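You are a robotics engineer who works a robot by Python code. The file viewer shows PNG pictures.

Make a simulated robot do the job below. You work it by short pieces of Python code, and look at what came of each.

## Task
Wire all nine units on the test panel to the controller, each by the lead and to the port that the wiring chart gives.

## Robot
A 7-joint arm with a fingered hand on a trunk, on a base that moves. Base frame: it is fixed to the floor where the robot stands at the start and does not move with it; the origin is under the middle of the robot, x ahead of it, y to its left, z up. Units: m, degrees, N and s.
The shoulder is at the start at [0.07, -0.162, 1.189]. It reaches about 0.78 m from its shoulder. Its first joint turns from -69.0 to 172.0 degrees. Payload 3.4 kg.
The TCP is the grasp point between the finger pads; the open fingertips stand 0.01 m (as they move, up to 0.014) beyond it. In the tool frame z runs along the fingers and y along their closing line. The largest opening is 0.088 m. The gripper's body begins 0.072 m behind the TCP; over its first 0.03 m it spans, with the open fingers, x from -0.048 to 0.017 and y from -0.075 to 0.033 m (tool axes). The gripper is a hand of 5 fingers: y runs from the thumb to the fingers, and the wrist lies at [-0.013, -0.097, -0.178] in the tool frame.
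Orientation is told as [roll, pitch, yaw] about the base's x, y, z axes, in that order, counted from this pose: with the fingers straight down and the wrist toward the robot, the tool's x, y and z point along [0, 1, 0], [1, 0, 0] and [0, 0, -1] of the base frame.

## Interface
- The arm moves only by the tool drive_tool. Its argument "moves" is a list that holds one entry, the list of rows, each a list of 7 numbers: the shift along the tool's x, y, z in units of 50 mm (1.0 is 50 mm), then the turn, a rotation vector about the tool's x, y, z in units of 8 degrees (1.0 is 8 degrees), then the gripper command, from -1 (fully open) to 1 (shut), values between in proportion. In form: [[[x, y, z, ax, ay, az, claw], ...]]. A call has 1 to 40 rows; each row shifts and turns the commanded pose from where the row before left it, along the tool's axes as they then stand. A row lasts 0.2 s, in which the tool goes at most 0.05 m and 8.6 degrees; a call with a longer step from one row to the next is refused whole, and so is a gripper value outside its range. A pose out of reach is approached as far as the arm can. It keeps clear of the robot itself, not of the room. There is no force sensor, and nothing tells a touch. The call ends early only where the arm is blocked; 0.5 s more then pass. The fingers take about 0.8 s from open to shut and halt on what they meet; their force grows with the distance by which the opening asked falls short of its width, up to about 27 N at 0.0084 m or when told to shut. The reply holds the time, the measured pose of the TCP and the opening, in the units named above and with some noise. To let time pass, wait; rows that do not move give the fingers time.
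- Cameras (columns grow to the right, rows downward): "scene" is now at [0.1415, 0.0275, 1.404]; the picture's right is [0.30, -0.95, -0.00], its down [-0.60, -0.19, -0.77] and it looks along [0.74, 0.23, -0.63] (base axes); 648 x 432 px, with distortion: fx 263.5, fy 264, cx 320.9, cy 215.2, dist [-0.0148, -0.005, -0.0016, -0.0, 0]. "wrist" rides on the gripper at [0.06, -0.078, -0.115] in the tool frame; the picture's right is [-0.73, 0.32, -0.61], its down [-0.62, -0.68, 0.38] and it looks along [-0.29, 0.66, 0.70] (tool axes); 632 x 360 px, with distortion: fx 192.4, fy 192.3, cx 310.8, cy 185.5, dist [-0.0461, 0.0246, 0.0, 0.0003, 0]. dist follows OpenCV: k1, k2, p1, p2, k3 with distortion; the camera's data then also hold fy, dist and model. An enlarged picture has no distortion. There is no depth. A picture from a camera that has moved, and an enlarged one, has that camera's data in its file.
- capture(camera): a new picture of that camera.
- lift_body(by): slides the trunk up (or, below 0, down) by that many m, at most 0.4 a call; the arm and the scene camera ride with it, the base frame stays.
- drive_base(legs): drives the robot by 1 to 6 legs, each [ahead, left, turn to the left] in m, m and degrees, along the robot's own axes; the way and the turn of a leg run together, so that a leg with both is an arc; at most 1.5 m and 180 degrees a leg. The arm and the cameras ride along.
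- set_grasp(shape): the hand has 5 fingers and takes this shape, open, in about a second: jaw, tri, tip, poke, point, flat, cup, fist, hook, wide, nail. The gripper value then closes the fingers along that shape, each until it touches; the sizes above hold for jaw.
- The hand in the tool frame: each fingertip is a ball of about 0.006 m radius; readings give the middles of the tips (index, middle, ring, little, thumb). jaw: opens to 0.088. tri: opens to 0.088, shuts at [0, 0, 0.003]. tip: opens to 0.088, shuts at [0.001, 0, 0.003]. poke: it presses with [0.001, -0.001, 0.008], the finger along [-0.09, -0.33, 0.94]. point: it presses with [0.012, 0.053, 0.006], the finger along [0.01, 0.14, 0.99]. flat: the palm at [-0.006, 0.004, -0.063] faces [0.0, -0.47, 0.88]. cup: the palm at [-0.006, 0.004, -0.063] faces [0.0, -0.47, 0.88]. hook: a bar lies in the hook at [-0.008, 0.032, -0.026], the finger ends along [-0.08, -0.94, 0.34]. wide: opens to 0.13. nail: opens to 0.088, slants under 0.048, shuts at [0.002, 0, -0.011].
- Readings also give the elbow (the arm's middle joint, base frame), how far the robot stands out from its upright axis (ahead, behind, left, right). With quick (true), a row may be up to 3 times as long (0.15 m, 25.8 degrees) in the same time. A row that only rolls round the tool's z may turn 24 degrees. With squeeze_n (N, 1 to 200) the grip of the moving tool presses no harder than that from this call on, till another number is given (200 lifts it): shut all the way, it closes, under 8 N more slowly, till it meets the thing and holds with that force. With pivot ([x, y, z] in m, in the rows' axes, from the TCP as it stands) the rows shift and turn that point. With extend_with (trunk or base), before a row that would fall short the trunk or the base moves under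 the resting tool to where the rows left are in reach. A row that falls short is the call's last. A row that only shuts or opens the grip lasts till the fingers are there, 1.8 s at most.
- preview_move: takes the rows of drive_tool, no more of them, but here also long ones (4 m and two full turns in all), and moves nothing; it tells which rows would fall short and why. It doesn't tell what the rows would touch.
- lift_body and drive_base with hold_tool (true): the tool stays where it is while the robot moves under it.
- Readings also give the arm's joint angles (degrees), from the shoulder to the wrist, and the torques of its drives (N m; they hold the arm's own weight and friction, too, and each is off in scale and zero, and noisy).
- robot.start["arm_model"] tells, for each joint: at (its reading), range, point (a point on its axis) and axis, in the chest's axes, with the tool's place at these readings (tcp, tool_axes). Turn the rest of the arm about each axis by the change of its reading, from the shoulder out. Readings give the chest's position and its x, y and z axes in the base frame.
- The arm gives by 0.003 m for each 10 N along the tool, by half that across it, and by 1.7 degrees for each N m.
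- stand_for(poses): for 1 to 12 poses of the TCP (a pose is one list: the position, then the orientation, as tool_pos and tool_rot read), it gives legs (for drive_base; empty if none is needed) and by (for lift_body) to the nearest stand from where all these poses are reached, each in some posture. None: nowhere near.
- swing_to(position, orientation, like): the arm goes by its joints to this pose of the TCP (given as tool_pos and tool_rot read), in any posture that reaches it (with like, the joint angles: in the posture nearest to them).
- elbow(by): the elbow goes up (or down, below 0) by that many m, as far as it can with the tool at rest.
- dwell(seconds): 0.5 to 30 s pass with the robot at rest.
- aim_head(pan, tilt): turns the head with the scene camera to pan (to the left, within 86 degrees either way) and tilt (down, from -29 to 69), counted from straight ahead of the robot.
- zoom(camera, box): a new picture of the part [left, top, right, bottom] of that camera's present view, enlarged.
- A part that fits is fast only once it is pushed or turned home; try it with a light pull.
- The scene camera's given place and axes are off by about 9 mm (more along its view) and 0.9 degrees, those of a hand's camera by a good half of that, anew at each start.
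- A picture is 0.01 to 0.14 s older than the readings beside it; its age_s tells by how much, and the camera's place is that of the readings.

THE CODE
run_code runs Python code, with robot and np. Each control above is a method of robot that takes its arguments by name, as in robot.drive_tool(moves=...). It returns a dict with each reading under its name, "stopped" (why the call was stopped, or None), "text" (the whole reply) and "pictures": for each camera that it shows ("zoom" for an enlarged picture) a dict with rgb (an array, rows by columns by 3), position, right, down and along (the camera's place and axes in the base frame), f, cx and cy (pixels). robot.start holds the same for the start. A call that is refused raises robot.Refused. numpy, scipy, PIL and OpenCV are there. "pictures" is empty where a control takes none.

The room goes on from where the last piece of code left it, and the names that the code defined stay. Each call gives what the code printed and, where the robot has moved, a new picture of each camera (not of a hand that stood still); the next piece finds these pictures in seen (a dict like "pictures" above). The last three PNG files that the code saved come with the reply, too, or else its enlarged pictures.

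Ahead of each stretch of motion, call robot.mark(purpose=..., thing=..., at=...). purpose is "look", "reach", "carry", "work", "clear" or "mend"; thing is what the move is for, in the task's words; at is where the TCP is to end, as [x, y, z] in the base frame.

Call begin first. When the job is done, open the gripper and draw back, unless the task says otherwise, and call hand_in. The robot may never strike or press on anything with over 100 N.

Request:
begin()

```text
The code runs in /workdir/runs/start0.
t: 0.0
tool_pos: [0.3329, 0.1051, 1.2543]
tool_rot: [0.1, 0.1, 0.0]
width: 0.0877
shape: jaw
fingertips: [[0.0051, 0.0497, 0.0021], [-0.0088, 0.0495, 0.0036], [-0.0229, 0.0504, 0.0007], [-0.0362, 0.0486, -0.016], [0.0003, -0.05, 0.0011]]
joint angles: [151.6, 6.2, -95.9, 106.0, -67.1, 80.8, -83.4]
joint torques: [6.2, 3.42, 2.78, -3.64, -0.47, 0.03, 0.0]
elbow: [0.2214, -0.1666, 1.4604]
trunk travel left (down, up): [-0.675, 0.265]
robot x, y, heading: [-0.0011, -0.0022, -0.0]
stands out: [0.397, 0.261, 0.261, 0.261]
chest position: [-0.0001, -0.001, 1.1891]
chest axes: [[1.0, 0.0, -0.0003], [0.0, 1.0, 0.0006], [0.0003, -0.0006, 1.0]]
head pan, tilt: [17.3, 39.2]
at 0 s; pictures: scene, wrist
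```

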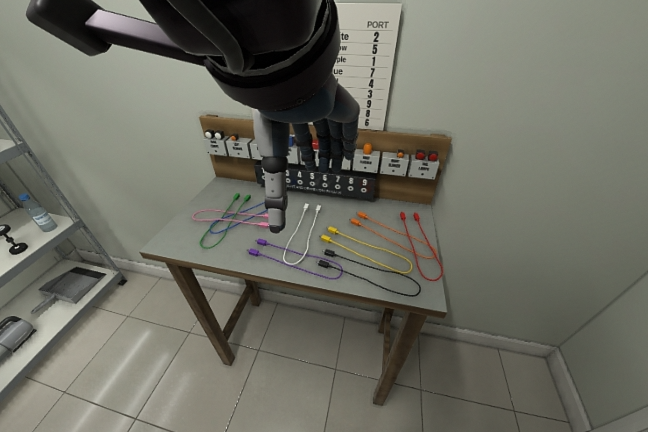

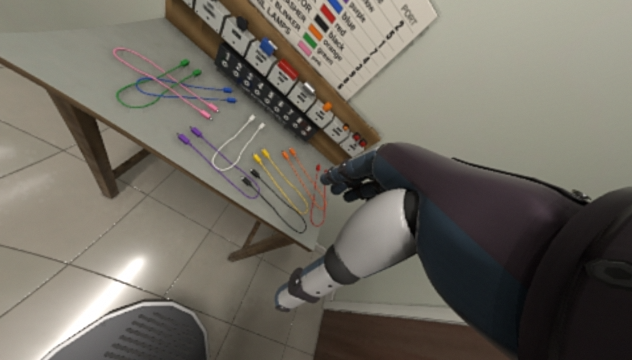

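```python
from PIL import Image
import json
print(robot.start.keys())
for k,v in robot.start.items():
    if k not in ('pictures','text'): print(k, v)
for c,p in robot.start['pictures'].items():
    print(c,{k:v for k,v in p.items() if k!='rgb'})
def save(p,name,scale=1):
    im=Image.fromarray(p['rgb'])
    if scale!=1: im=im.resize((int(im.width*scale),int(im.height*scale)),Image.LANCZOS)
    im.save(name)
r=robot.zoom(camera='wrist',box=[230,0,450,125]); z1=r['pictures']['zoom']; save(z1,'a.png'); print(z1['rgb'].shape)
r=robot.zoom(camera='scene',box=[180,100,460,290]); z2=r['pictures']['zoom']; save(z2,'b.png'); print(z2['rgb'].shape)
r=robot.zoom(camera='wrist',box=[90,0,400,240]); z3=r['pictures']['zoom']; save(z3,'c.png')
print({k:v for k,v in z3.items() if k!='rgb'})
```

```text
dict_keys(['stopped', 'text', 't', 'tool_pos', 'tool_rot', 'width', 'shape', 'fingertips', 'joint angles', 'joint torques', 'elbow', 'trunk travel left (down, up)', 'robot x, y, heading', 'stands out', 'chest position', 'chest axes', 'head pan, tilt', 'pictures', 'arm_model'])
stopped None
t 0.0
tool_pos [0.3329, 0.1051, 1.2543]
tool_rot [0.1, 0.1, 0.0]
width 0.0877
shape jaw
fingertips [[0.0051, 0.0497, 0.0021], [-0.0088, 0.0495, 0.0036], [-0.0229, 0.0504, 0.0007], [-0.0362, 0.0486, -0.016], [0.0003, -0.05, 0.0011]]
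joint angles [151.6, 6.2, -95.9, 106.0, -67.1, 80.8, -83.4]
joint torques [6.2, 3.42, 2.78, -3.64, -0.47, 0.03, 0.0]
elbow [0.2214, -0.1666, 1.4604]
trunk travel left (down, up) [-0.675, 0.265]
robot x, y, heading [-0.0011, -0.0022, -0.0]
stands out [0.397, 0.261, 0.261, 0.261]
chest position [-0.0001, -0.001, 1.1891]
chest axes [[1.0, 0.0, -0.0003], [0.0, 1.0, 0.0006], [0.0003, -0.0006, 1.0]]
head pan, tilt [17.3, 39.2]
arm_model {'at': [151.56, 6.24, -95.86, 106.0, -67.11, 80.78, -83.37], 'range': [[-66.0, 170.0], [-23.0, 147.0], [-147.0, 147.0], [2.0, 144.0], [-164.0, 164.0], [-81.0, 81.0], [-172.0, 172.0]], 'point': [[0.0697, -0.0944, 0.0001], [0.0697, -0.1609, 0.0001], [0.1135, -0.1709, 0.0812], [0.2199, -0.1661, 0.2715], [0.2344, -0.0794, 0.2794], [0.2354, 0.0946, 0.2444], [0.2685, 0.0946, 0.2005]], 'axis': [[0.0, -1.0, 0.0006], [0.8795, -0.0003, -0.4759], [0.4731, -0.1081, 0.8743], [-0.8696, 0.1019, 0.4831], [0.0054, 0.9804, -0.197], [-0.7931, -0.1158, -0.5979], [0.602, -0.0004, -0.7985]], 'slides': [False, False, False, False, False, False, False], 'tcp': [0.3323, 0.1071, 0.0666], 'tool_axes': [[-0.0001, 1.0, -0.0005], [1.0, 0.0001, 0.0003], [0.0003, -0.0005, -1.0]]}
scene {'position': array([0.1415, 0.0275, 1.404 ]), 'right': array([ 2.973e-01, -9.548e-01, -7.000e-04]), 'down': array([-0.6042, -0.1876, -0.7744]), 'along': array([ 0.7393,  0.2306, -0.6326]), 'f': 263.5, 'cx': 320.9, 'cy': 215.2, 'fy': 264.0, 'dist': array([-0.0148, -0.005 , -0.0016, -0.    ,  0.    ]), 'model': 'radial', 'age_s': 0.038}
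wrist {'position': array([0.2537, 0.1648, 1.3709]), 'right': array([ 0.3237, -0.7258,  0.607 ]), 'down': array([-0.6821, -0.6236, -0.3818]), 'along': array([ 0.6556, -0.2905, -0.697 ]), 'f': 192.4, 'cx': 310.8, 'cy': 185.5, 'fy': 192.3, 'dist': array([-0.0461,  0.0246,  0.    ,  0.0003,  0.    ]), 'model': 'radial', 'age_s': 0.02}
(357, 632, 3)
(436, 648, 3)
{'position': array([0.2537, 0.1648, 1.3709]), 'right': array([ 0.3237, -0.7258,  0.607 ]), 'down': array([-0.6821, -0.6236, -0.3818]), 'along': array([ 0.6556, -0.2905, -0.697 ]), 'f': 280.7, 'cx': 413.3, 'cy': 276.6, 'age_s': 0.02}
at 0 s; pictures: a.png, b.png, c.png
```

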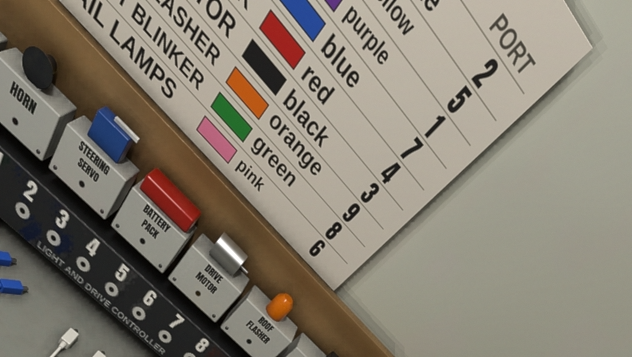

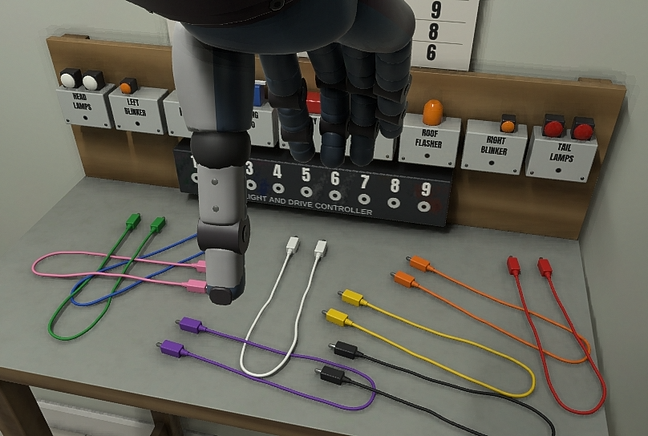

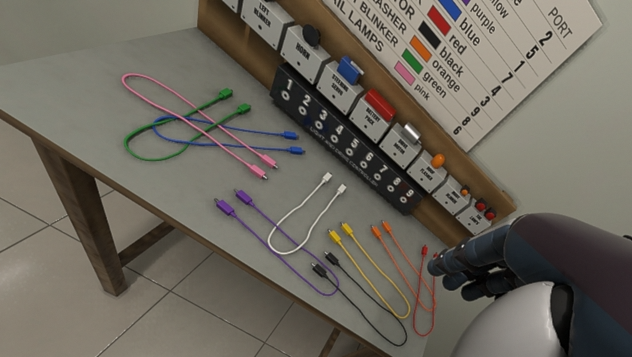

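```python
import cv2
def Z(cam,box,name=None,scale=1):
    p=robot.zoom(camera=cam,box=box)['pictures']['zoom']
    if name: save(p,name,scale)
    return p
s1=Z('scene',[350,135,458,207],'a.png',1.5)
s2=Z('scene',[300,200,408,272],'b.png',1.5)
s3=Z('scene',[185,110,293,182],'c.png',1.5)
for s in (s1,s2,s3): print({k:v for k,v in s.items() if k!='rgb'})
```

```text
{'position': array([0.1415, 0.0275, 1.404 ]), 'right': array([ 2.973e-01, -9.548e-01, -7.000e-04]), 'down': array([-0.6042, -0.1876, -0.7744]), 'along': array([ 0.7393,  0.2306, -0.6326]), 'f': 1570.3, 'cx': -173.3, 'cy': 481.3, 'age_s': 0.038}
{'position': array([0.1415, 0.0275, 1.404 ]), 'right': array([ 2.973e-01, -9.548e-01, -7.000e-04]), 'down': array([-0.6042, -0.1876, -0.7744]), 'along': array([ 0.7393,  0.2306, -0.6326]), 'f': 1576.6, 'cx': 125.0, 'cy': 93.3, 'age_s': 0.038}
{'position': array([0.1415, 0.0275, 1.404 ]), 'right': array([ 2.973e-01, -9.548e-01, -7.000e-04]), 'down': array([-0.6042, -0.1876, -0.7744]), 'along': array([ 0.7393,  0.2306, -0.6326]), 'f': 1569.0, 'cx': 814.2, 'cy': 630.7, 'age_s': 0.038}
at 0 s; pictures: a.png, b.png, c.png
```

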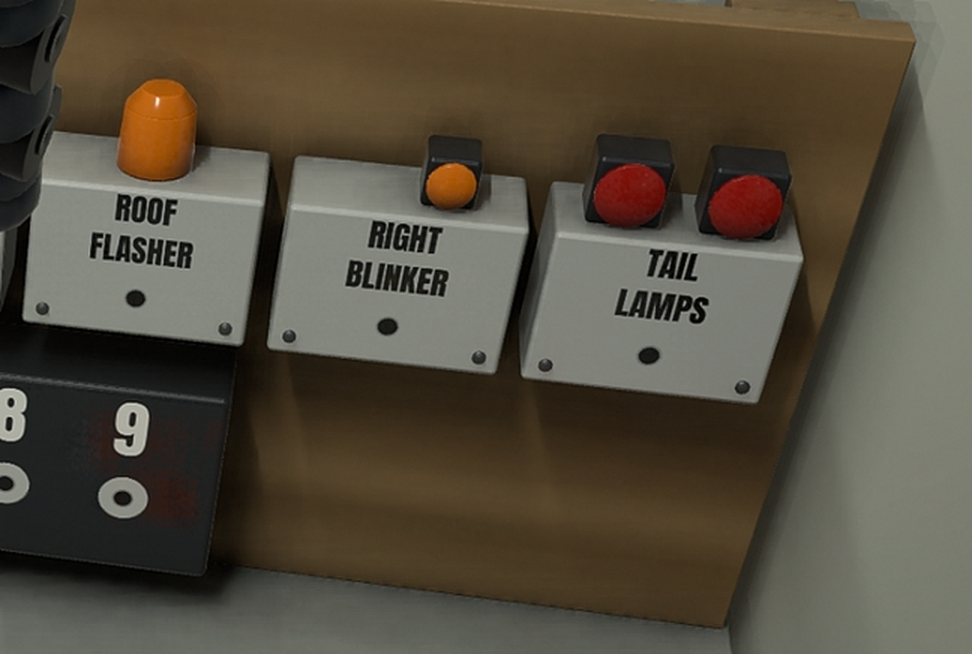

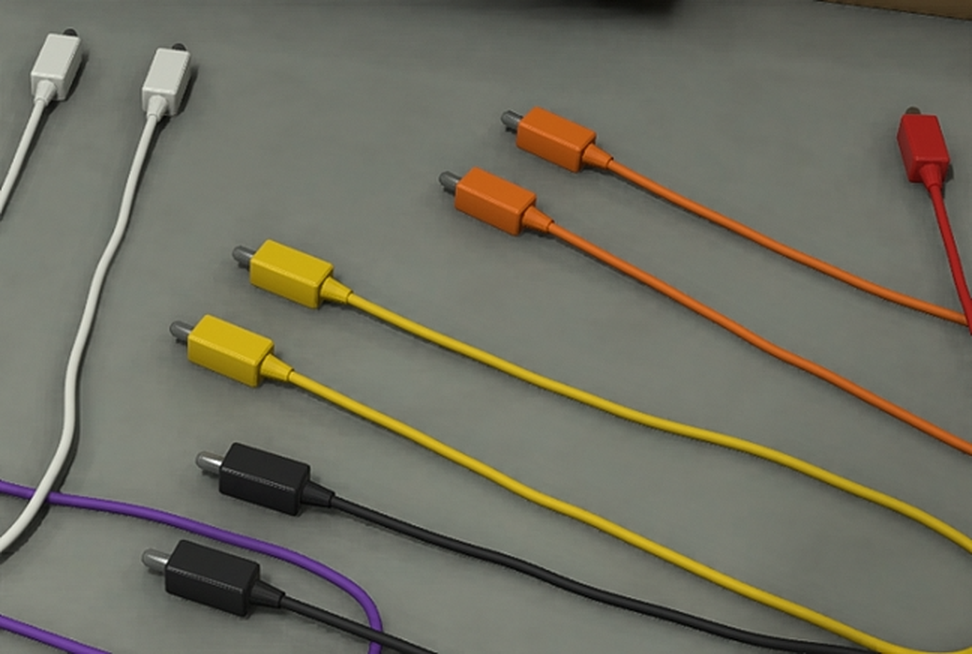

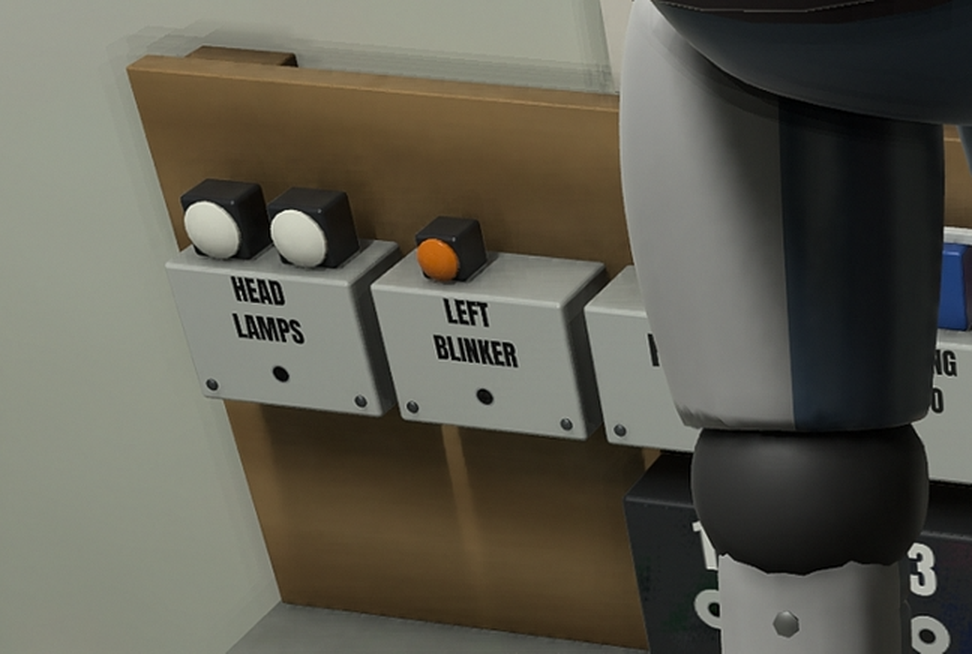

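```python
w1=Z('wrist',[230,95,350,163],'a.png',1.5)
w2=Z('wrist',[170,100,290,168],'b.png',1.5)
w3=Z('wrist',[200,20,320,88],'c.png',1.5)
for s in (w1,w2,w3): print({k:v for k,v in s.items() if k!='rgb'}, s['rgb'].shape)
```

```text
{'position': array([0.2537, 0.1648, 1.3709]), 'right': array([ 0.3237, -0.7258,  0.607 ]), 'down': array([-0.6821, -0.6236, -0.3818]), 'along': array([ 0.6556, -0.2905, -0.697 ]), 'f': 990.2, 'cx': 425.3, 'cy': 473.3, 'age_s': 0.02} (357, 632, 3)
{'position': array([0.2537, 0.1648, 1.3709]), 'right': array([ 0.3237, -0.7258,  0.607 ]), 'down': array([-0.6821, -0.6236, -0.3818]), 'along': array([ 0.6556, -0.2905, -0.697 ]), 'f': 984.5, 'cx': 737.2, 'cy': 447.2, 'age_s': 0.02} (357, 632, 3)
{'position': array([0.2537, 0.1648, 1.3709]), 'right': array([ 0.3237, -0.7258,  0.607 ]), 'down': array([-0.6821, -0.6236, -0.3818]), 'along': array([ 0.6556, -0.2905, -0.697 ]), 'f': 973.4, 'cx': 578.8, 'cy': 856.0, 'age_s': 0.02} (357, 632, 3)
at 0 s; pictures: a.png, b.png, c.png
```

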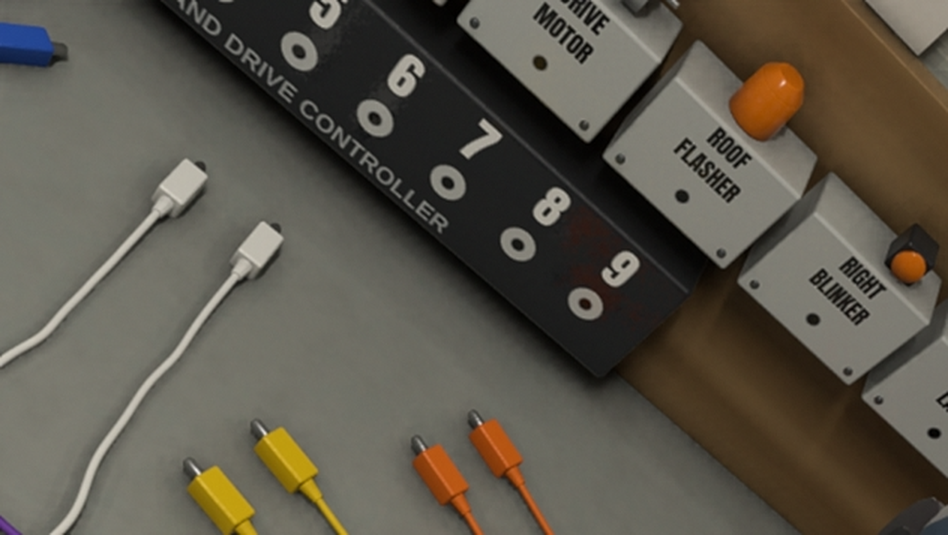

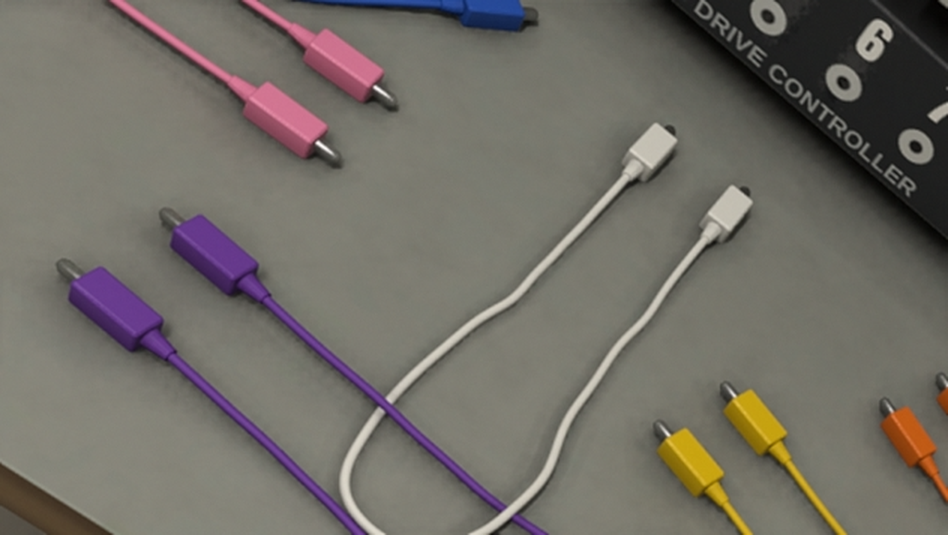

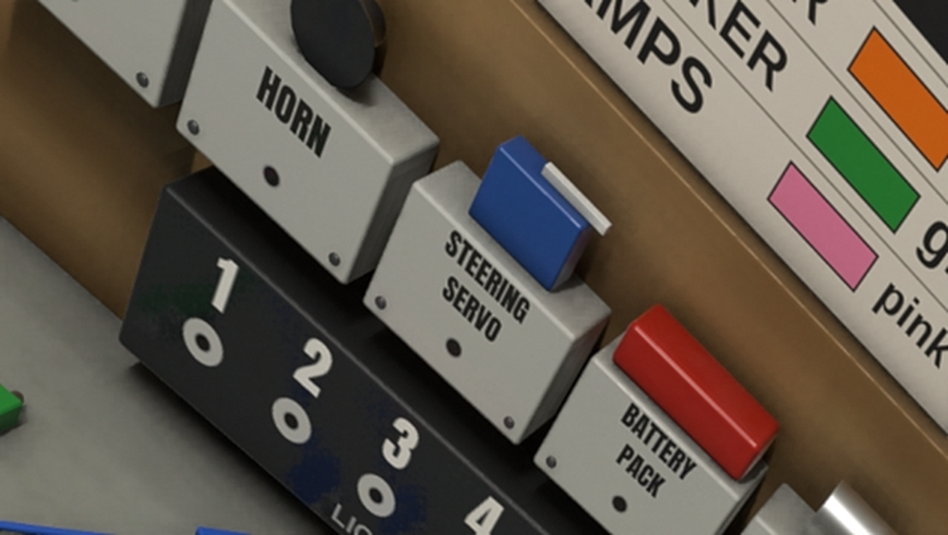

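```python
from scipy.spatial.transform import Rotation as Rot
from scipy.optimize import least_squares
np.set_printoptions(precision=4,suppress=True,linewidth=160)
def ray(p,u,v,scale=1):
    # u,v in pixels of a picture that was saved with `scale`
    u=(u+0.5)/scale-0.5; v=(v+0.5)/scale-0.5
    fx=p['f']; fy=p.get('fy',fx)
    if 'dist' in p:
        K=np.array([[fx,0,p['cx']],[0,fy,p['cy']],[0,0,1]])
        x,y=cv2.undistortPoints(np.array([[[u,v]]],float),K,np.array(p['dist'],float))[0,0]
    else:
        x=(u-p['cx'])/fx; y=(v-p['cy'])/fy
    d=x*np.array(p['right'])+y*np.array(p['down'])+np.array(p['along'])
    return np.array(p['position'],float), d/np.linalg.norm(d)
def tri(*rays):
    A=np.zeros((3,3));b=np.zeros(3)
    for o,d in rays:
        M=np.eye(3)-np.outer(d,d);A+=M;b+=M@o
    X=np.linalg.solve(A,b)
    e=[np.linalg.norm((np.eye(3)-np.outer(d,d))@(X-o)) for o,d in rays]
    return X,np.round(e,4)
def onz(r,z):
    o,d=r; return o+d*(z-o[2])/d[2]
def proj(p,X):
    X=np.atleast_2d(X)-np.array(p['position'])
    x=X@np.array(p['right']);y=X@np.array(p['down']);z=X@np.array(p['along'])
    x=x/z;y=y/z
    if 'dist' in p:
        k1,k2,p1,p2,k3=p['dist'];r2=x*x+y*y;k=1+k1*r2+k2*r2**2+k3*r2**3
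        x,y=x*k+2*p1*x*y+p2*(r2+2*x*x), y*k+p1*(r2+2*y*y)+2*p2*x*y
    return np.stack([x*p['f']+p['cx'],y*p.get('fy',p['f'])+p['cy']],1)
print('roof',tri(ray(s1,135.5,298,1.5),ray(w1,682,196,1.5)))
print('rblink',tri(ray(s1,387,326,1.5),ray(w1,813,319,1.5)))
print('tail',tri(ray(s1,649,355,1.5),ray(w1,934,433,1.5)))
print('p9',tri(ray(s1,122.5,498,1.5),ray(w1,585,303,1.5)))
print('p8',tri(ray(s1,5,483,1.5),ray(w1,517,244,1.5)))
print('p1',tri(ray(s3,717,609,1.5),ray(w3,203,342,1.5)))
print('yel1 tip',tri(ray(s2,234,252,1.5),ray(w1,254,421,1.5)))
print('yel2 tip',tri(ray(s2,171,327,1.5),ray(w1,187,460,1.5)))
print('or1 tip',tri(ray(s2,502,117,1.5),ray(w1,472,411,1.5)))
print('or2 tip',tri(ray(s2,440,178,1.5),ray(w1,415,437,1.5)))
print('wh1',tri(ray(s2,56,58,1.5),ray(w1,180,182,1.5)))
print('wh2',tri(ray(s2,166,72,1.5),ray(w1,257,245,1.5)))
print('ctrl corner',tri(ray(s1,204,575,1.5),ray(w1,598,378,1.5)))
```

```text
roof (array([0.8091, 0.1054, 1.0356]), array([0.0015, 0.0015]))
rblink (array([0.8182, 0.0278, 1.0335]), array([0.0017, 0.0017]))
tail (array([ 0.8264, -0.0506,  1.0319]), array([0.0019, 0.0019]))
p9 (array([0.811 , 0.1019, 0.9601]), array([0.0009, 0.0009]))
p8 (array([0.8061, 0.1413, 0.9615]), array([0.0009, 0.0009]))
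p1 (array([0.7589, 0.4012, 0.9825]), array([0.0008, 0.0008]))
yel1 tip (array([0.6654, 0.1758, 0.915 ]), array([0.0003, 0.0003]))
yel2 tip (array([0.6291, 0.1846, 0.914 ]), array([0.0005, 0.0005]))
or1 tip (array([0.7525, 0.1097, 0.9174]), array([0.0001, 0.0001]))
or2 tip (array([0.7174, 0.1226, 0.9162]), array([0.0001, 0.0001]))
wh1 (array([0.7298, 0.2572, 0.9247]), array([0.0002, 0.0002]))
wh2 (array([0.7338, 0.2201, 0.9239]), array([0.0006, 0.0006]))
ctrl corner (array([0.8172, 0.0719, 0.9299]), array([0.0014, 0.0014]))
at 0 s; pictures: none, as the robot has not moved
```

```python
AM=robot.start['arm_model']
q0=np.array(AM['at']); PTS=np.array(AM['point']); AX=np.array(AM['axis']); AX/=np.linalg.norm(AX,axis=1)[:,None]
RNG=np.array(AM['range']); TCP0=np.array(AM['tcp']); R0=np.array(AM['tool_axes']).T
u_,_,v_=np.linalg.svd(R0); R0=u_@v_
def rodr(a,t):
    K=np.array([[0,-a[2],a[1]],[a[2],0,-a[0]],[-a[1],a[0],0]]); return np.eye(3)+np.sin(t)*K+(1-np.cos(t))*K@K
def fk(q,full=False):
    R=np.eye(3);t=np.zeros(3);P=[];A=[]
    for i in range(7):
        P.append(R@PTS[i]+t);A.append(R@AX[i])
        Ri=rodr(AX[i],np.radians(q[i]-q0[i]))
        t=R@(PTS[i]-Ri@PTS[i])+t; R=R@Ri
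    if full: return R@TCP0+t,R@R0,np.array(P),np.array(A)
    return R@TCP0+t,R@R0
RB=np.array([[0,1,0],[1,0,0],[0,0,-1.]]).T
def rpy2R(rpy): return Rot.from_euler('xyz',rpy,degrees=True).as_matrix()@RB
def R2rpy(R): return Rot.from_matrix(R@RB.T).as_euler('xyz',degrees=True)
def ik(p,R,qs,iters=100,center=0.02):
    q=np.array(qs,float); mid=RNG.mean(1); half=(RNG[:,1]-RNG[:,0])/2
    for it in range(iters):
        pp,RR,P,A=fk(q,True)
        e=np.r_[p-pp,0.2*Rot.from_matrix(R@RR.T).as_rotvec()]
        J=np.vstack([np.cross(A,pp-P).T,0.2*A.T])
        Ji=J.T@np.linalg.inv(J@J.T+1e-4*np.eye(6))
        g=-((q-mid)/half)**5*center*5
        dq=Ji@e+(np.eye(7)-Ji@J)@g*(it<iters-10)
        n=np.abs(dq).max()
        if n>0.3: dq*=0.3/n
        q=np.clip(q+np.degrees(dq),RNG[:,0],RNG[:,1])
    pp,RR=fk(q)
    return q,np.linalg.norm(p-pp),np.degrees(np.linalg.norm(Rot.from_matrix(R@RR.T).as_rotvec()))
print(fk(q0,True))
print(fk(np.array([0,0,0,0,0,0,0.]),True))
S0=robot.start['pictures']['scene']
for n,(u,v) in dict(FL=(140,252),FR=(447,314),BR=(433,205),BL=(217,177)).items(): print(n,onz(ray(S0,u,v),0.89))
print(robot.start['text'])
```

```text
(array([0.3323, 0.1071, 0.0666]), array([[-0.0001,  1.    ,  0.0003],
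       [ 1.    ,  0.0001, -0.0005],
       [-0.0005,  0.0003, -1.    ]]), array([[ 0.0697, -0.0944,  0.0001],
       [ 0.0697, -0.1609,  0.0001],
       [ 0.1135, -0.1709,  0.0812],
       [ 0.2199, -0.1661,  0.2715],
       [ 0.2344, -0.0794,  0.2794],
       [ 0.2354,  0.0946,  0.2444],
       [ 0.2685,  0.0946,  0.2005]]), array([[ 0.    , -1.    ,  0.0006],
       [ 0.8795, -0.0003, -0.4759],
       [ 0.4731, -0.1081,  0.8743],
       [-0.8696,  0.1019,  0.4831],
       [ 0.0054,  0.9804, -0.197 ],
       [-0.7931, -0.1158, -0.5979],
       [ 0.602 , -0.0004, -0.7985]]))
(array([ 0.0404, -0.1487, -0.7701]), array([[-0.    ,  0.7989, -0.6014],
       [ 1.    , -0.0003, -0.0005],
       [-0.0006, -0.6014, -0.7989]]), array([[ 0.0697, -0.0944,  0.0001],
       [ 0.0697, -0.1609,  0.0002],
       [ 0.0698, -0.1609, -0.0925],
       [ 0.0984, -0.1609, -0.3087],
       [ 0.0699, -0.161 , -0.3923],
       [ 0.07  , -0.1611, -0.5698],
       [ 0.07  , -0.1612, -0.6247]]), array([[ 0.    , -1.    ,  0.0006],
       [-1.    , -0.    , -0.0004],
       [ 0.0003, -0.0005, -1.    ],
       [ 0.0001, -1.    ,  0.0006],
       [ 0.0004, -0.0006, -1.    ],
       [ 0.    , -1.    ,  0.0006],
       [ 0.0004, -0.0007, -1.    ]]))
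FL [0.4519 0.6274 0.89  ]
FR [ 0.505  -0.1395  0.89  ]
BR [ 0.8994 -0.117   0.89  ]
BL [0.8423 0.655  0.89  ]
t: 0.0
tool_pos: [0.3329, 0.1051, 1.2543]
tool_rot: [0.1, 0.1, 0.0]
width: 0.0877
shape: jaw
fingertips: [[0.0051, 0.0497, 0.0021], [-0.0088, 0.0495, 0.0036], [-0.0229, 0.0504, 0.0007], [-0.0362, 0.0486, -0.016], [0.0003, -0.05, 0.0011]]
joint angles: [151.6, 6.2, -95.9, 106.0, -67.1, 80.8, -83.4]
joint torques: [6.2, 3.42, 2.78, -3.64, -0.47, 0.03, 0.0]
elbow: [0.2214, -0.1666, 1.4604]
trunk travel left (down, up): [-0.675, 0.265]
robot x, y, heading: [-0.0011, -0.0022, -0.0]
stands out: [0.397, 0.261, 0.261, 0.261]
chest position: [-0.0001, -0.001, 1.1891]
chest axes: [[1.0, 0.0, -0.0003], [0.0, 1.0, 0.0006], [0.0003, -0.0006, 1.0]]
head pan, tilt: [17.3, 39.2]
at 0 s; pictures: none, as the robot has not moved
```

```python
def topview(p,z,xr=(0.42,0.92),yr=(-0.18,0.68),res=0.0007,grid=True):
    xs=np.arange(xr[1],xr[0],-res); ys=np.arange(yr[1],yr[0],-res)
    X,Y=np.meshgrid(xs,ys,indexing='ij')
    uv=proj(p,np.stack([X.ravel(),Y.ravel(),np.full(X.size,z)],1)).reshape(*X.shape,2).astype(np.float32)
    im=cv2.remap(p['rgb'],uv[...,0],uv[...,1],cv2.INTER_CUBIC)
    if grid: im=gridon(im,xr,yr,res)
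    return im
def gridon(im,xr,yr,res,step=0.1):
    im=im.copy()
    for x in np.arange(np.ceil(xr[0]/step)*step,xr[1],step):
        r=int(round((xr[1]-x)/res)); cv2.line(im,(0,r),(12,r),(0,255,255),1); cv2.putText(im,'%.2f'%x,(14,r+4),0,0.45,(0,255,255),1)
        for y in np.arange(np.ceil(yr[0]/step)*step,yr[1],step):
            c=int(round((yr[1]-y)/res)); cv2.drawMarker(im,(c,r),(0,255,255),cv2.MARKER_CROSS,6,1)
    for y in np.arange(np.ceil(yr[0]/step)*step,yr[1],step):
        c=int(round((yr[1]-y)/res)); cv2.putText(im,'%.2f'%y,(c-16,im.shape[0]-6),0,0.45,(0,255,255),1)
    return im
sa=Z('scene',[180,170,330,290]); sb=Z('scene',[300,170,460,310])
A=topview(sa,0.895,grid=False);B=topview(sb,0.895,grid=False)
C=np.where(B.sum(2,keepdims=True)>0,B,A)
Image.fromarray(gridon(C,(0.42,0.92),(-0.18,0.68),0.0007)).save('a.png')
wa=Z('wrist',[100,35,260,125],'c.png',1.5)
Image.fromarray(topview(wa,0.895)).save('b.png')
```

```text
at 0 s; pictures: a.png, c.png, b.png
```

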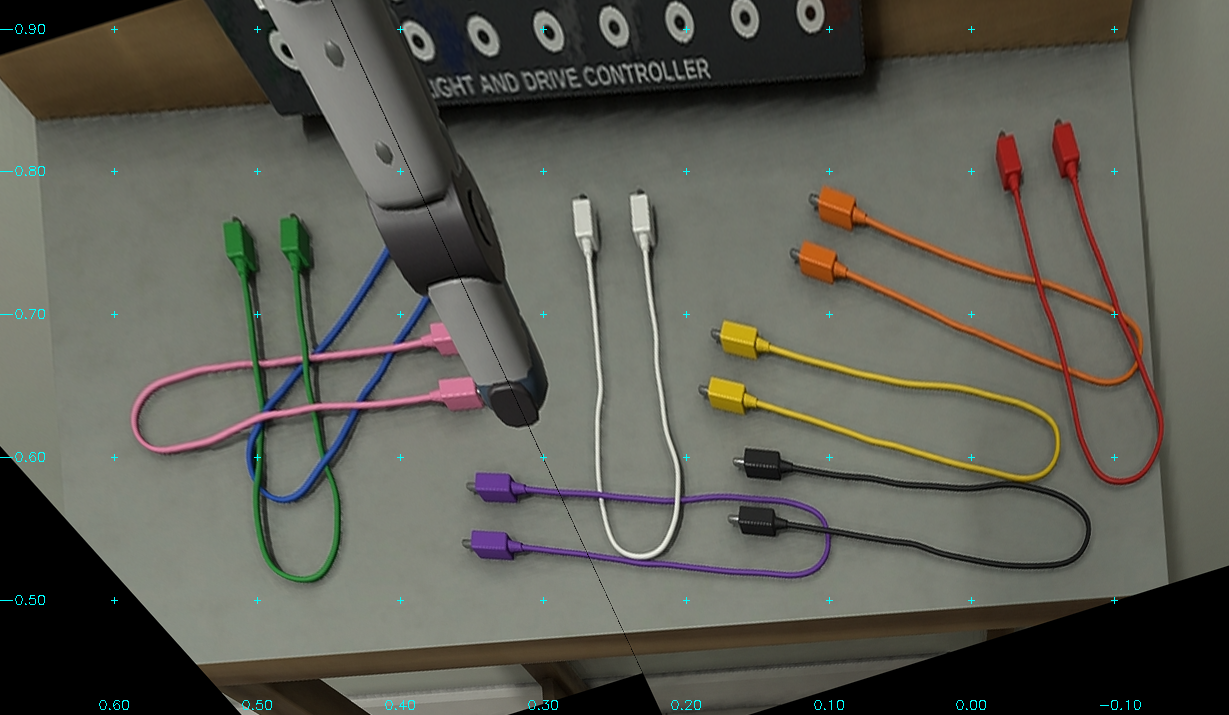

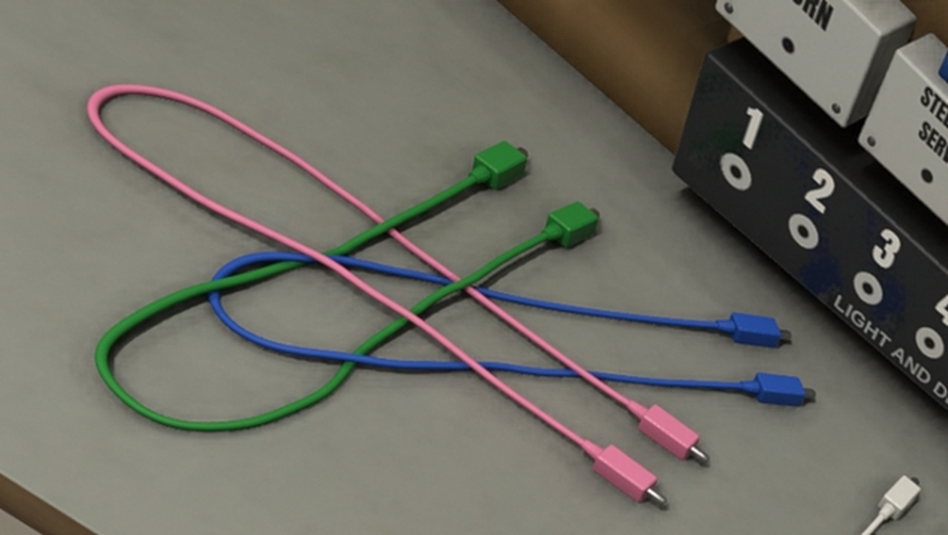

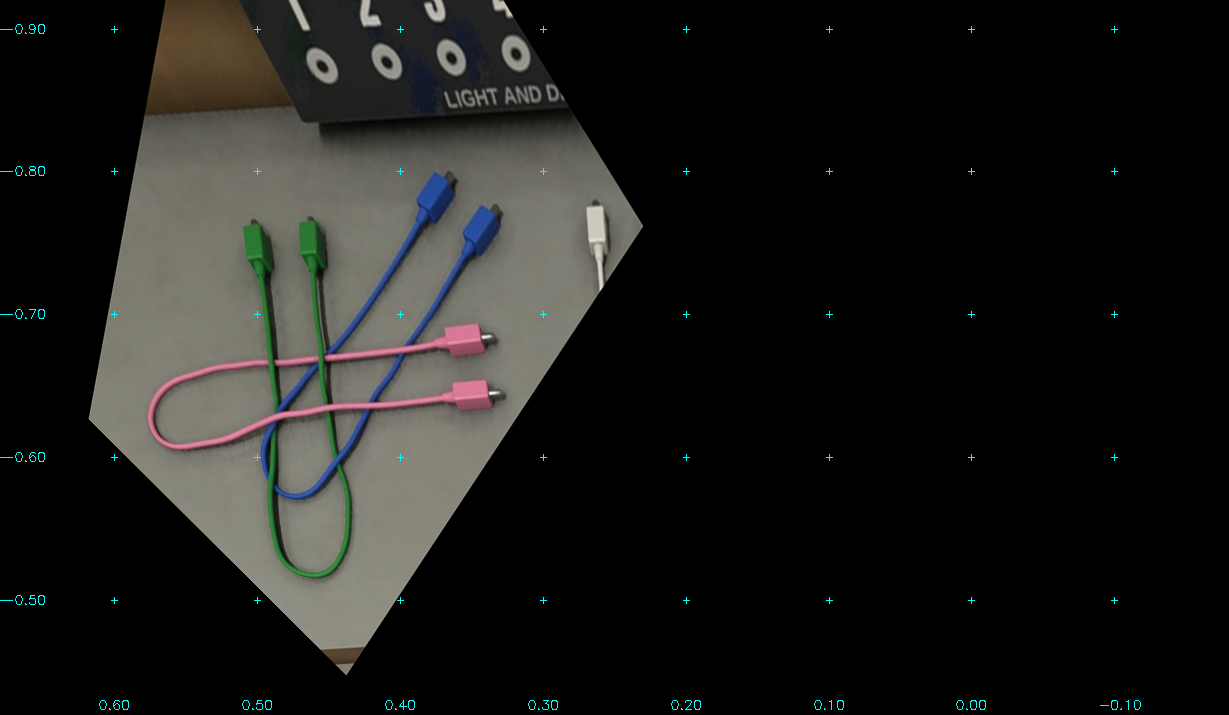

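```python
def Rgrasp(head,tilt,roll=0):
    # plug points along heading `head` (deg); tool x leans up from it by tilt; roll about plug axis
    h=np.radians(head);a=np.radians(tilt)
    d=np.array([np.cos(h),np.sin(h),0]);up=np.array([0,0,1.])
    x=np.cos(a)*d+np.sin(a)*up; z=np.sin(a)*d-np.cos(a)*up; y=np.cross(z,x)
    return rodr(d,np.radians(roll))@np.stack([x,y,z],1)
plugs0=dict(wh=(0.765,0.25,0),ye=(0.66,0.165,80),pu=(0.56,0.335,88),bl=(0.77,0.36,-32),re=(0.81,-0.045,12),bk=(0.575,0.15,87),og=(0.755,0.10,70),gr=(0.745,0.485,3),pk=(0.66,0.355,-86))
def tochest(p,R,base):
    bx,by,bh,cz=base; Rb=rodr(np.array([0,0,1.]),np.radians(bh))
    return Rb.T@(np.array(p)-np.array([bx,by,cz])),Rb.T@R
def margin(q): return np.minimum(q-RNG[:,0],RNG[:,1]-q).min()
seeds=[q0,np.array([60,40,-40,70,0,0,0.]),np.array([80,60,-60,80,-60,40,-100.]),np.array([40,20,0,80,90,-40,90.]),np.array([60,30,-30,60,-90,40,-150.]),np.array([60,30,-30,60,90,-40,30.])]
def best(p,R,base,allq=False):
    pc,Rc=tochest(p,R,base); out=[]
    for s in seeds:
        q,e,a=ik(pc,Rc,s,60)
        if e<0.002 and a<1: out.append((margin(q),q))
    out.sort(key=lambda t:-t[0])
    return out if allq else (out[0] if out else None)
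import time
t=time.time()
for base in [(0.19,0.45,0,1.30),(0.19,0.45,-20,1.30),(0.19,0.45,0,1.42)]:
    print(base)
    for n,(x,y,h) in plugs0.items():
        b=best((x,y,0.895),Rgrasp(h,25),base); print(n,None if b is None else (round(b[0]),np.round(b[1])))
    for y in (-0.055,0.265,0.585):
        b=best((0.79,y,1.02),Rgrasp(3,25),base); print(y,None if b is None else (round(b[0]),np.round(b[1])))
print(time.time()-t)
```

```text
(0.19, 0.45, 0, 1.3)
wh (7, array([  80.,   20., -129.,   74., -127.,   74.,   -4.]))
ye (49, array([ 13.,  62., -39.,  95.,  53., -28.,  46.]))
pu (20, array([  2.,  52., -43., 124.,  13., -47.,  73.]))
bl None
re (17, array([  60.,   35.,  -88.,   19., -126.,   30.,  -81.]))
bk (39, array([ -6.,  75., -34., 105.,  59., -14.,  40.]))
og (49, array([ 31.,  51., -40.,  66.,  68., -32.,  27.]))
gr (0, array([  74.,  -17., -131.,   46., -112.,   81.,   -6.]))
pk None
-0.055 (27, array([ 61.,   4.,  65.,  61., -53., -53.,  40.]))
0.265 (5, array([ 100.,   21., -133.,   85., -115.,   76.,  -11.]))
0.585 None
(0.19, 0.45, -20, 1.3)
wh (10, array([  73.,   -7., -123.,   48., -129.,   71.,  -22.]))
ye (42, array([  58.,   44.,  -91.,   83., -122.,   22., -129.]))
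pu (29, array([ 22.,  35., -60., 114.,  23., -52.,  57.]))
bl None
re None
bk (45, array([ 27.,  52., -51.,  96.,  66., -36.,  20.]))
og (43, array([ 49.,  23., -50.,  45.,  67., -37.,  12.]))
gr None
pk None
-0.055 (28, array([  79.,   19.,  -99.,   30., -126.,   51.,  -74.]))
0.265 (6, array([  92.,   -6., -125.,   61., -114.,   75.,  -25.]))
0.585 None
(0.19, 0.45, 0, 1.42)
wh (21, array([  57.,    8., -120.,   35., -135.,   60.,  -14.]))
ye (64, array([ 14.,  45., -41.,  67.,  76., -17.,   8.]))
pu (47, array([ -4.,  37., -38.,  97.,  12., -28.,  57.]))
bl None
re None
bk (66, array([ 23.,  62., -80.,  78.,  60.,   7.,  41.]))
og None
gr None
pk None
-0.055 (32, array([  65.,   42., -103.,   34., -129.,   39.,  -56.]))
0.265 (9, array([  79.,   17., -127.,   67., -128.,   72.,  -11.]))
0.585 None
12.911646127700806
at 0 s; pictures: none, as the robot has not moved
```

```python
def crop(p,u,v,h,k):
    im=p['rgb']; u=int(round(u));v=int(round(v))
    pad=cv2.copyMakeBorder(im,h,h,h,h,cv2.BORDER_CONSTANT)
    return cv2.resize(pad[v:v+2*h,u:u+2*h],None,fx=k,fy=k,interpolation=cv2.INTER_CUBIC)
a=Z('scene',[270,240,342,288],'a.png',1.5)
b=Z('scene',[190,200,262,248],'b.png',1.5)
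c=Z('scene',[315,220,351,244],'c.png',1.5)
```

```text
at 0 s; pictures: a.png, b.png, c.png
```

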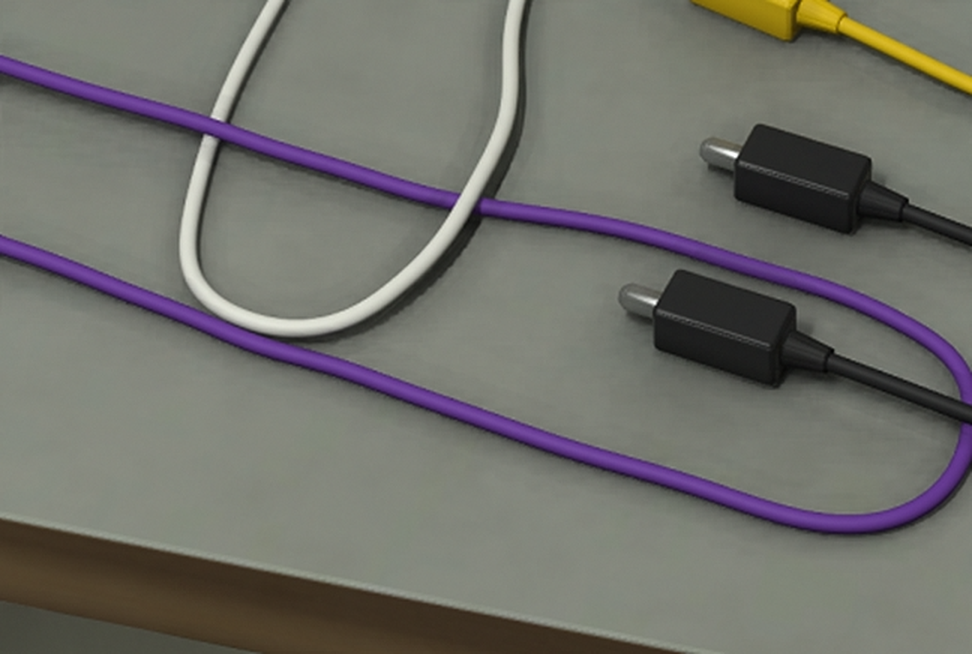

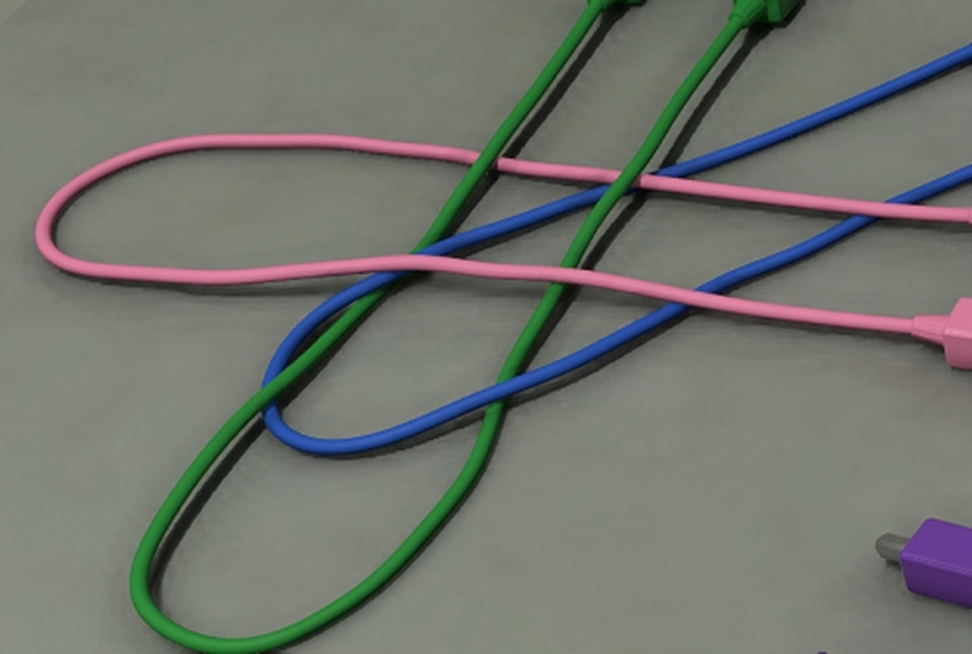

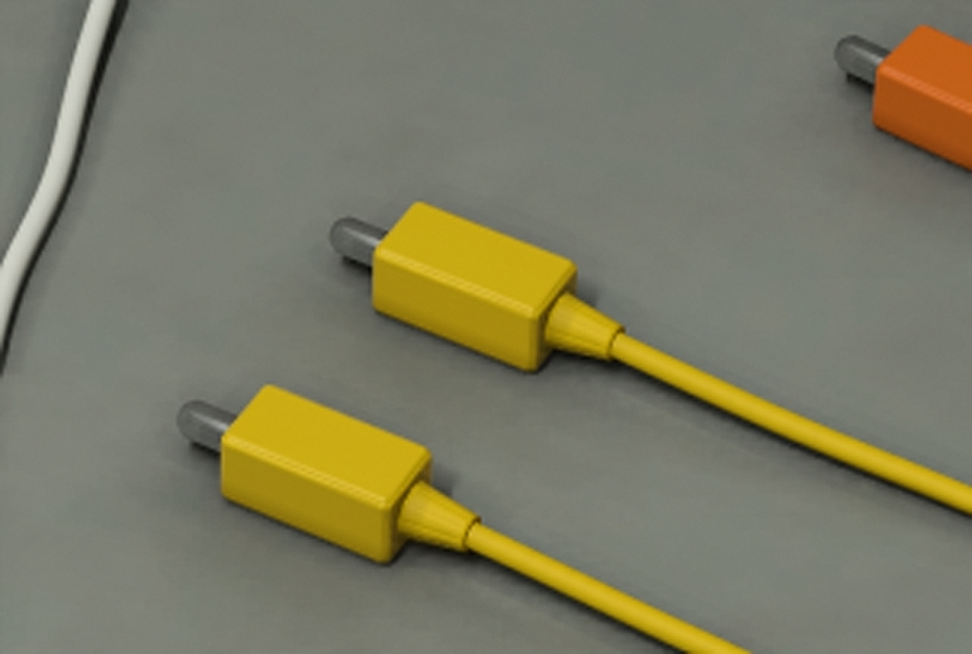

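```python
def fitbox(p,obs,scale,ztab):
    # obs: dict corner sign (sx,sy,sz)->uv
    def res(v):
        x,y,h,L,W,H=v; R=rodr(np.array([0,0,1.]),h); out=[]
        for s,uv in obs.items():
            X=np.array([x,y,ztab+H/2])+R@(np.array(s)*[L/2,W/2,H/2])
            out+=list((proj(p,X)[0]+0.5)*scale-0.5-uv)
        return out
    r=least_squares(res,[0.65,0.17,1.4,0.024,0.013,0.014]); return r.x,np.round(r.fun,1)
print(fitbox(c,{(1,-1,1):(268,383),(1,1,1):(220,434),(-1,1,1):(391,503),(-1,-1,1):(434,450),(1,1,-1):(221,499),(-1,1,-1):(387,566)},1.5,0.888))
print(fitbox(c,{(1,-1,1):(417,200),(1,1,1):(372,247),(-1,1,1):(537,313),(-1,-1,1):(579,263),(1,1,-1):(372,310),(-1,1,-1):(531,374)},1.5,0.888))
print(onz(ray(c,178,416,1.5),0.895),onz(ray(c,473,532,1.5),0.895))
print(onz(ray(c,215,407,1.5),0.895)-onz(ray(c,198,443,1.5),0.895))
```

```text
(array([0.644 , 0.1703, 1.3399, 0.0242, 0.0112, 0.0111]), array([-1.6, -1.2,  1.6,  0.8, -1.2,  0.8, -0.5, -0.6,  0.6, -1.1,  1.2,  1.1]))
(array([0.6834, 0.1619, 1.3259, 0.0242, 0.0113, 0.0108]), array([-0.6, -1.4,  1.2,  0.9, -1.3,  0.5, -1.1, -0.1, -0.1, -0.8,  1.9,  0.9]))
[0.6471 0.1909 0.895 ] [0.6382 0.1496 0.895 ]
[ 0.0069 -0.0001  0.    ]
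at 0 s; pictures: none, as the robot has not moved
```

```python
LOG=[]
def show(r):
    LOG.append({k:v for k,v in r.items() if k!='pictures'})
    global last; last=r
    print({k:r.get(k) for k in ('t','tool_pos','tool_rot','width','stopped','joint angles')})
robot.mark(purpose='reach',thing='first lead plug (pinch shape)',at=[0.333,0.105,1.254])
r=robot.set_grasp(shape='tip'); print(r['text']); show(r)
```

```text
t: 0.9
tool_pos: [0.3328, 0.1053, 1.2543]
tool_rot: [0.2, 0.1, 0.0]
width: 0.086
shape: tip
fingertips: [[0.0002, 0.0474, 0.0023], [-0.008, -0.0026, -0.0362], [-0.0211, -0.0065, -0.043], [-0.0308, -0.007, -0.0468], [0.0003, -0.05, 0.0011]]
joint angles: [151.6, 6.2, -95.9, 106.0, -67.1, 80.8, -83.4]
joint torques: [6.16, 3.42, 2.83, -3.74, -0.44, 0.02, 0.0]
elbow: [0.2214, -0.1666, 1.4604]
trunk travel left (down, up): [-0.675, 0.265]
robot x, y, heading: [-0.0011, -0.0022, -0.0]
stands out: [0.389, 0.261, 0.261, 0.261]
chest position: [-0.0001, -0.001, 1.1891]
chest axes: [[1.0, 0.0, -0.0002], [0.0, 1.0, 0.0006], [0.0002, -0.0006, 1.0]]
head pan, tilt: [17.3, 39.2]
{'t': 0.9, 'tool_pos': [0.3328, 0.1053, 1.2543], 'tool_rot': [0.2, 0.1, 0.0], 'width': 0.086, 'stopped': None, 'joint angles': [151.6, 6.2, -95.9, 106.0, -67.1, 80.8, -83.4]}
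at 1 s; pictures: scene, wrist
```

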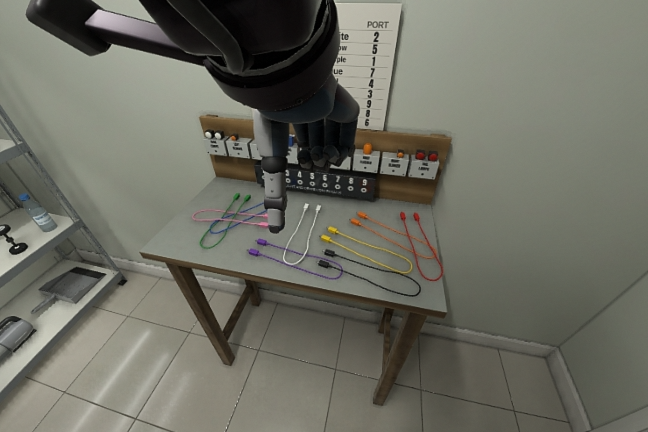

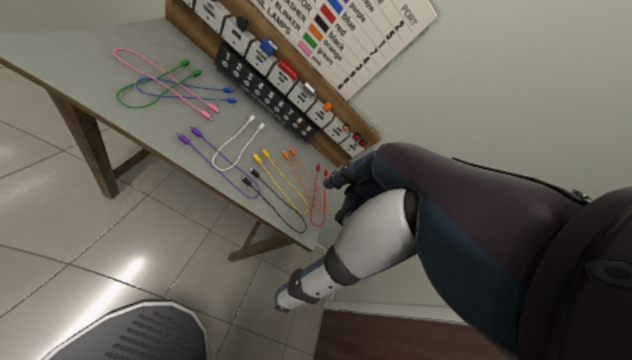

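```python
def pose(r): return np.array(r['tool_pos']),rpy2R(r['tool_rot'])
def drawpts(p,pts,labels=None,scale=1.5,col=(0,255,255),im=None):
    if im is None: im=cv2.resize(p['rgb'],None,fx=scale,fy=scale,interpolation=cv2.INTER_CUBIC)
    uv=(proj(p,pts)+0.5)*scale-0.5
    for i,(u,v) in enumerate(uv):
        if abs(u)<1e4 and abs(v)<1e4:
            cv2.drawMarker(im,(int(round(u)),int(round(v))),col,cv2.MARKER_CROSS,8,1)
            if labels: cv2.putText(im,str(labels[i]),(int(u)+5,int(v)-5),0,0.45,col,1)
    return im
P,R=pose(last); ft=np.array(last['fingertips'])
pts=P+np.vstack([ft,[[0,0,0],[0.06,-0.078,-0.115],[-0.013,-0.097,-0.178]]])@R.T
lab=['i','m','r','l','t','tcp','cam','wr']
a=Z('scene',[240,90,390,240]); Image.fromarray(drawpts(a,pts,lab,2)).save('a.png')
b=Z('wrist',[250,120,470,330]); Image.fromarray(drawpts(b,pts[:6],lab,2)).save('b.png')
c=Z('scene',[0,0,380,150]); Image.fromarray(drawpts(c,pts,lab,2)).save('c.png')
```

```text
at 1 s; pictures: a.png, b.png, c.png
```

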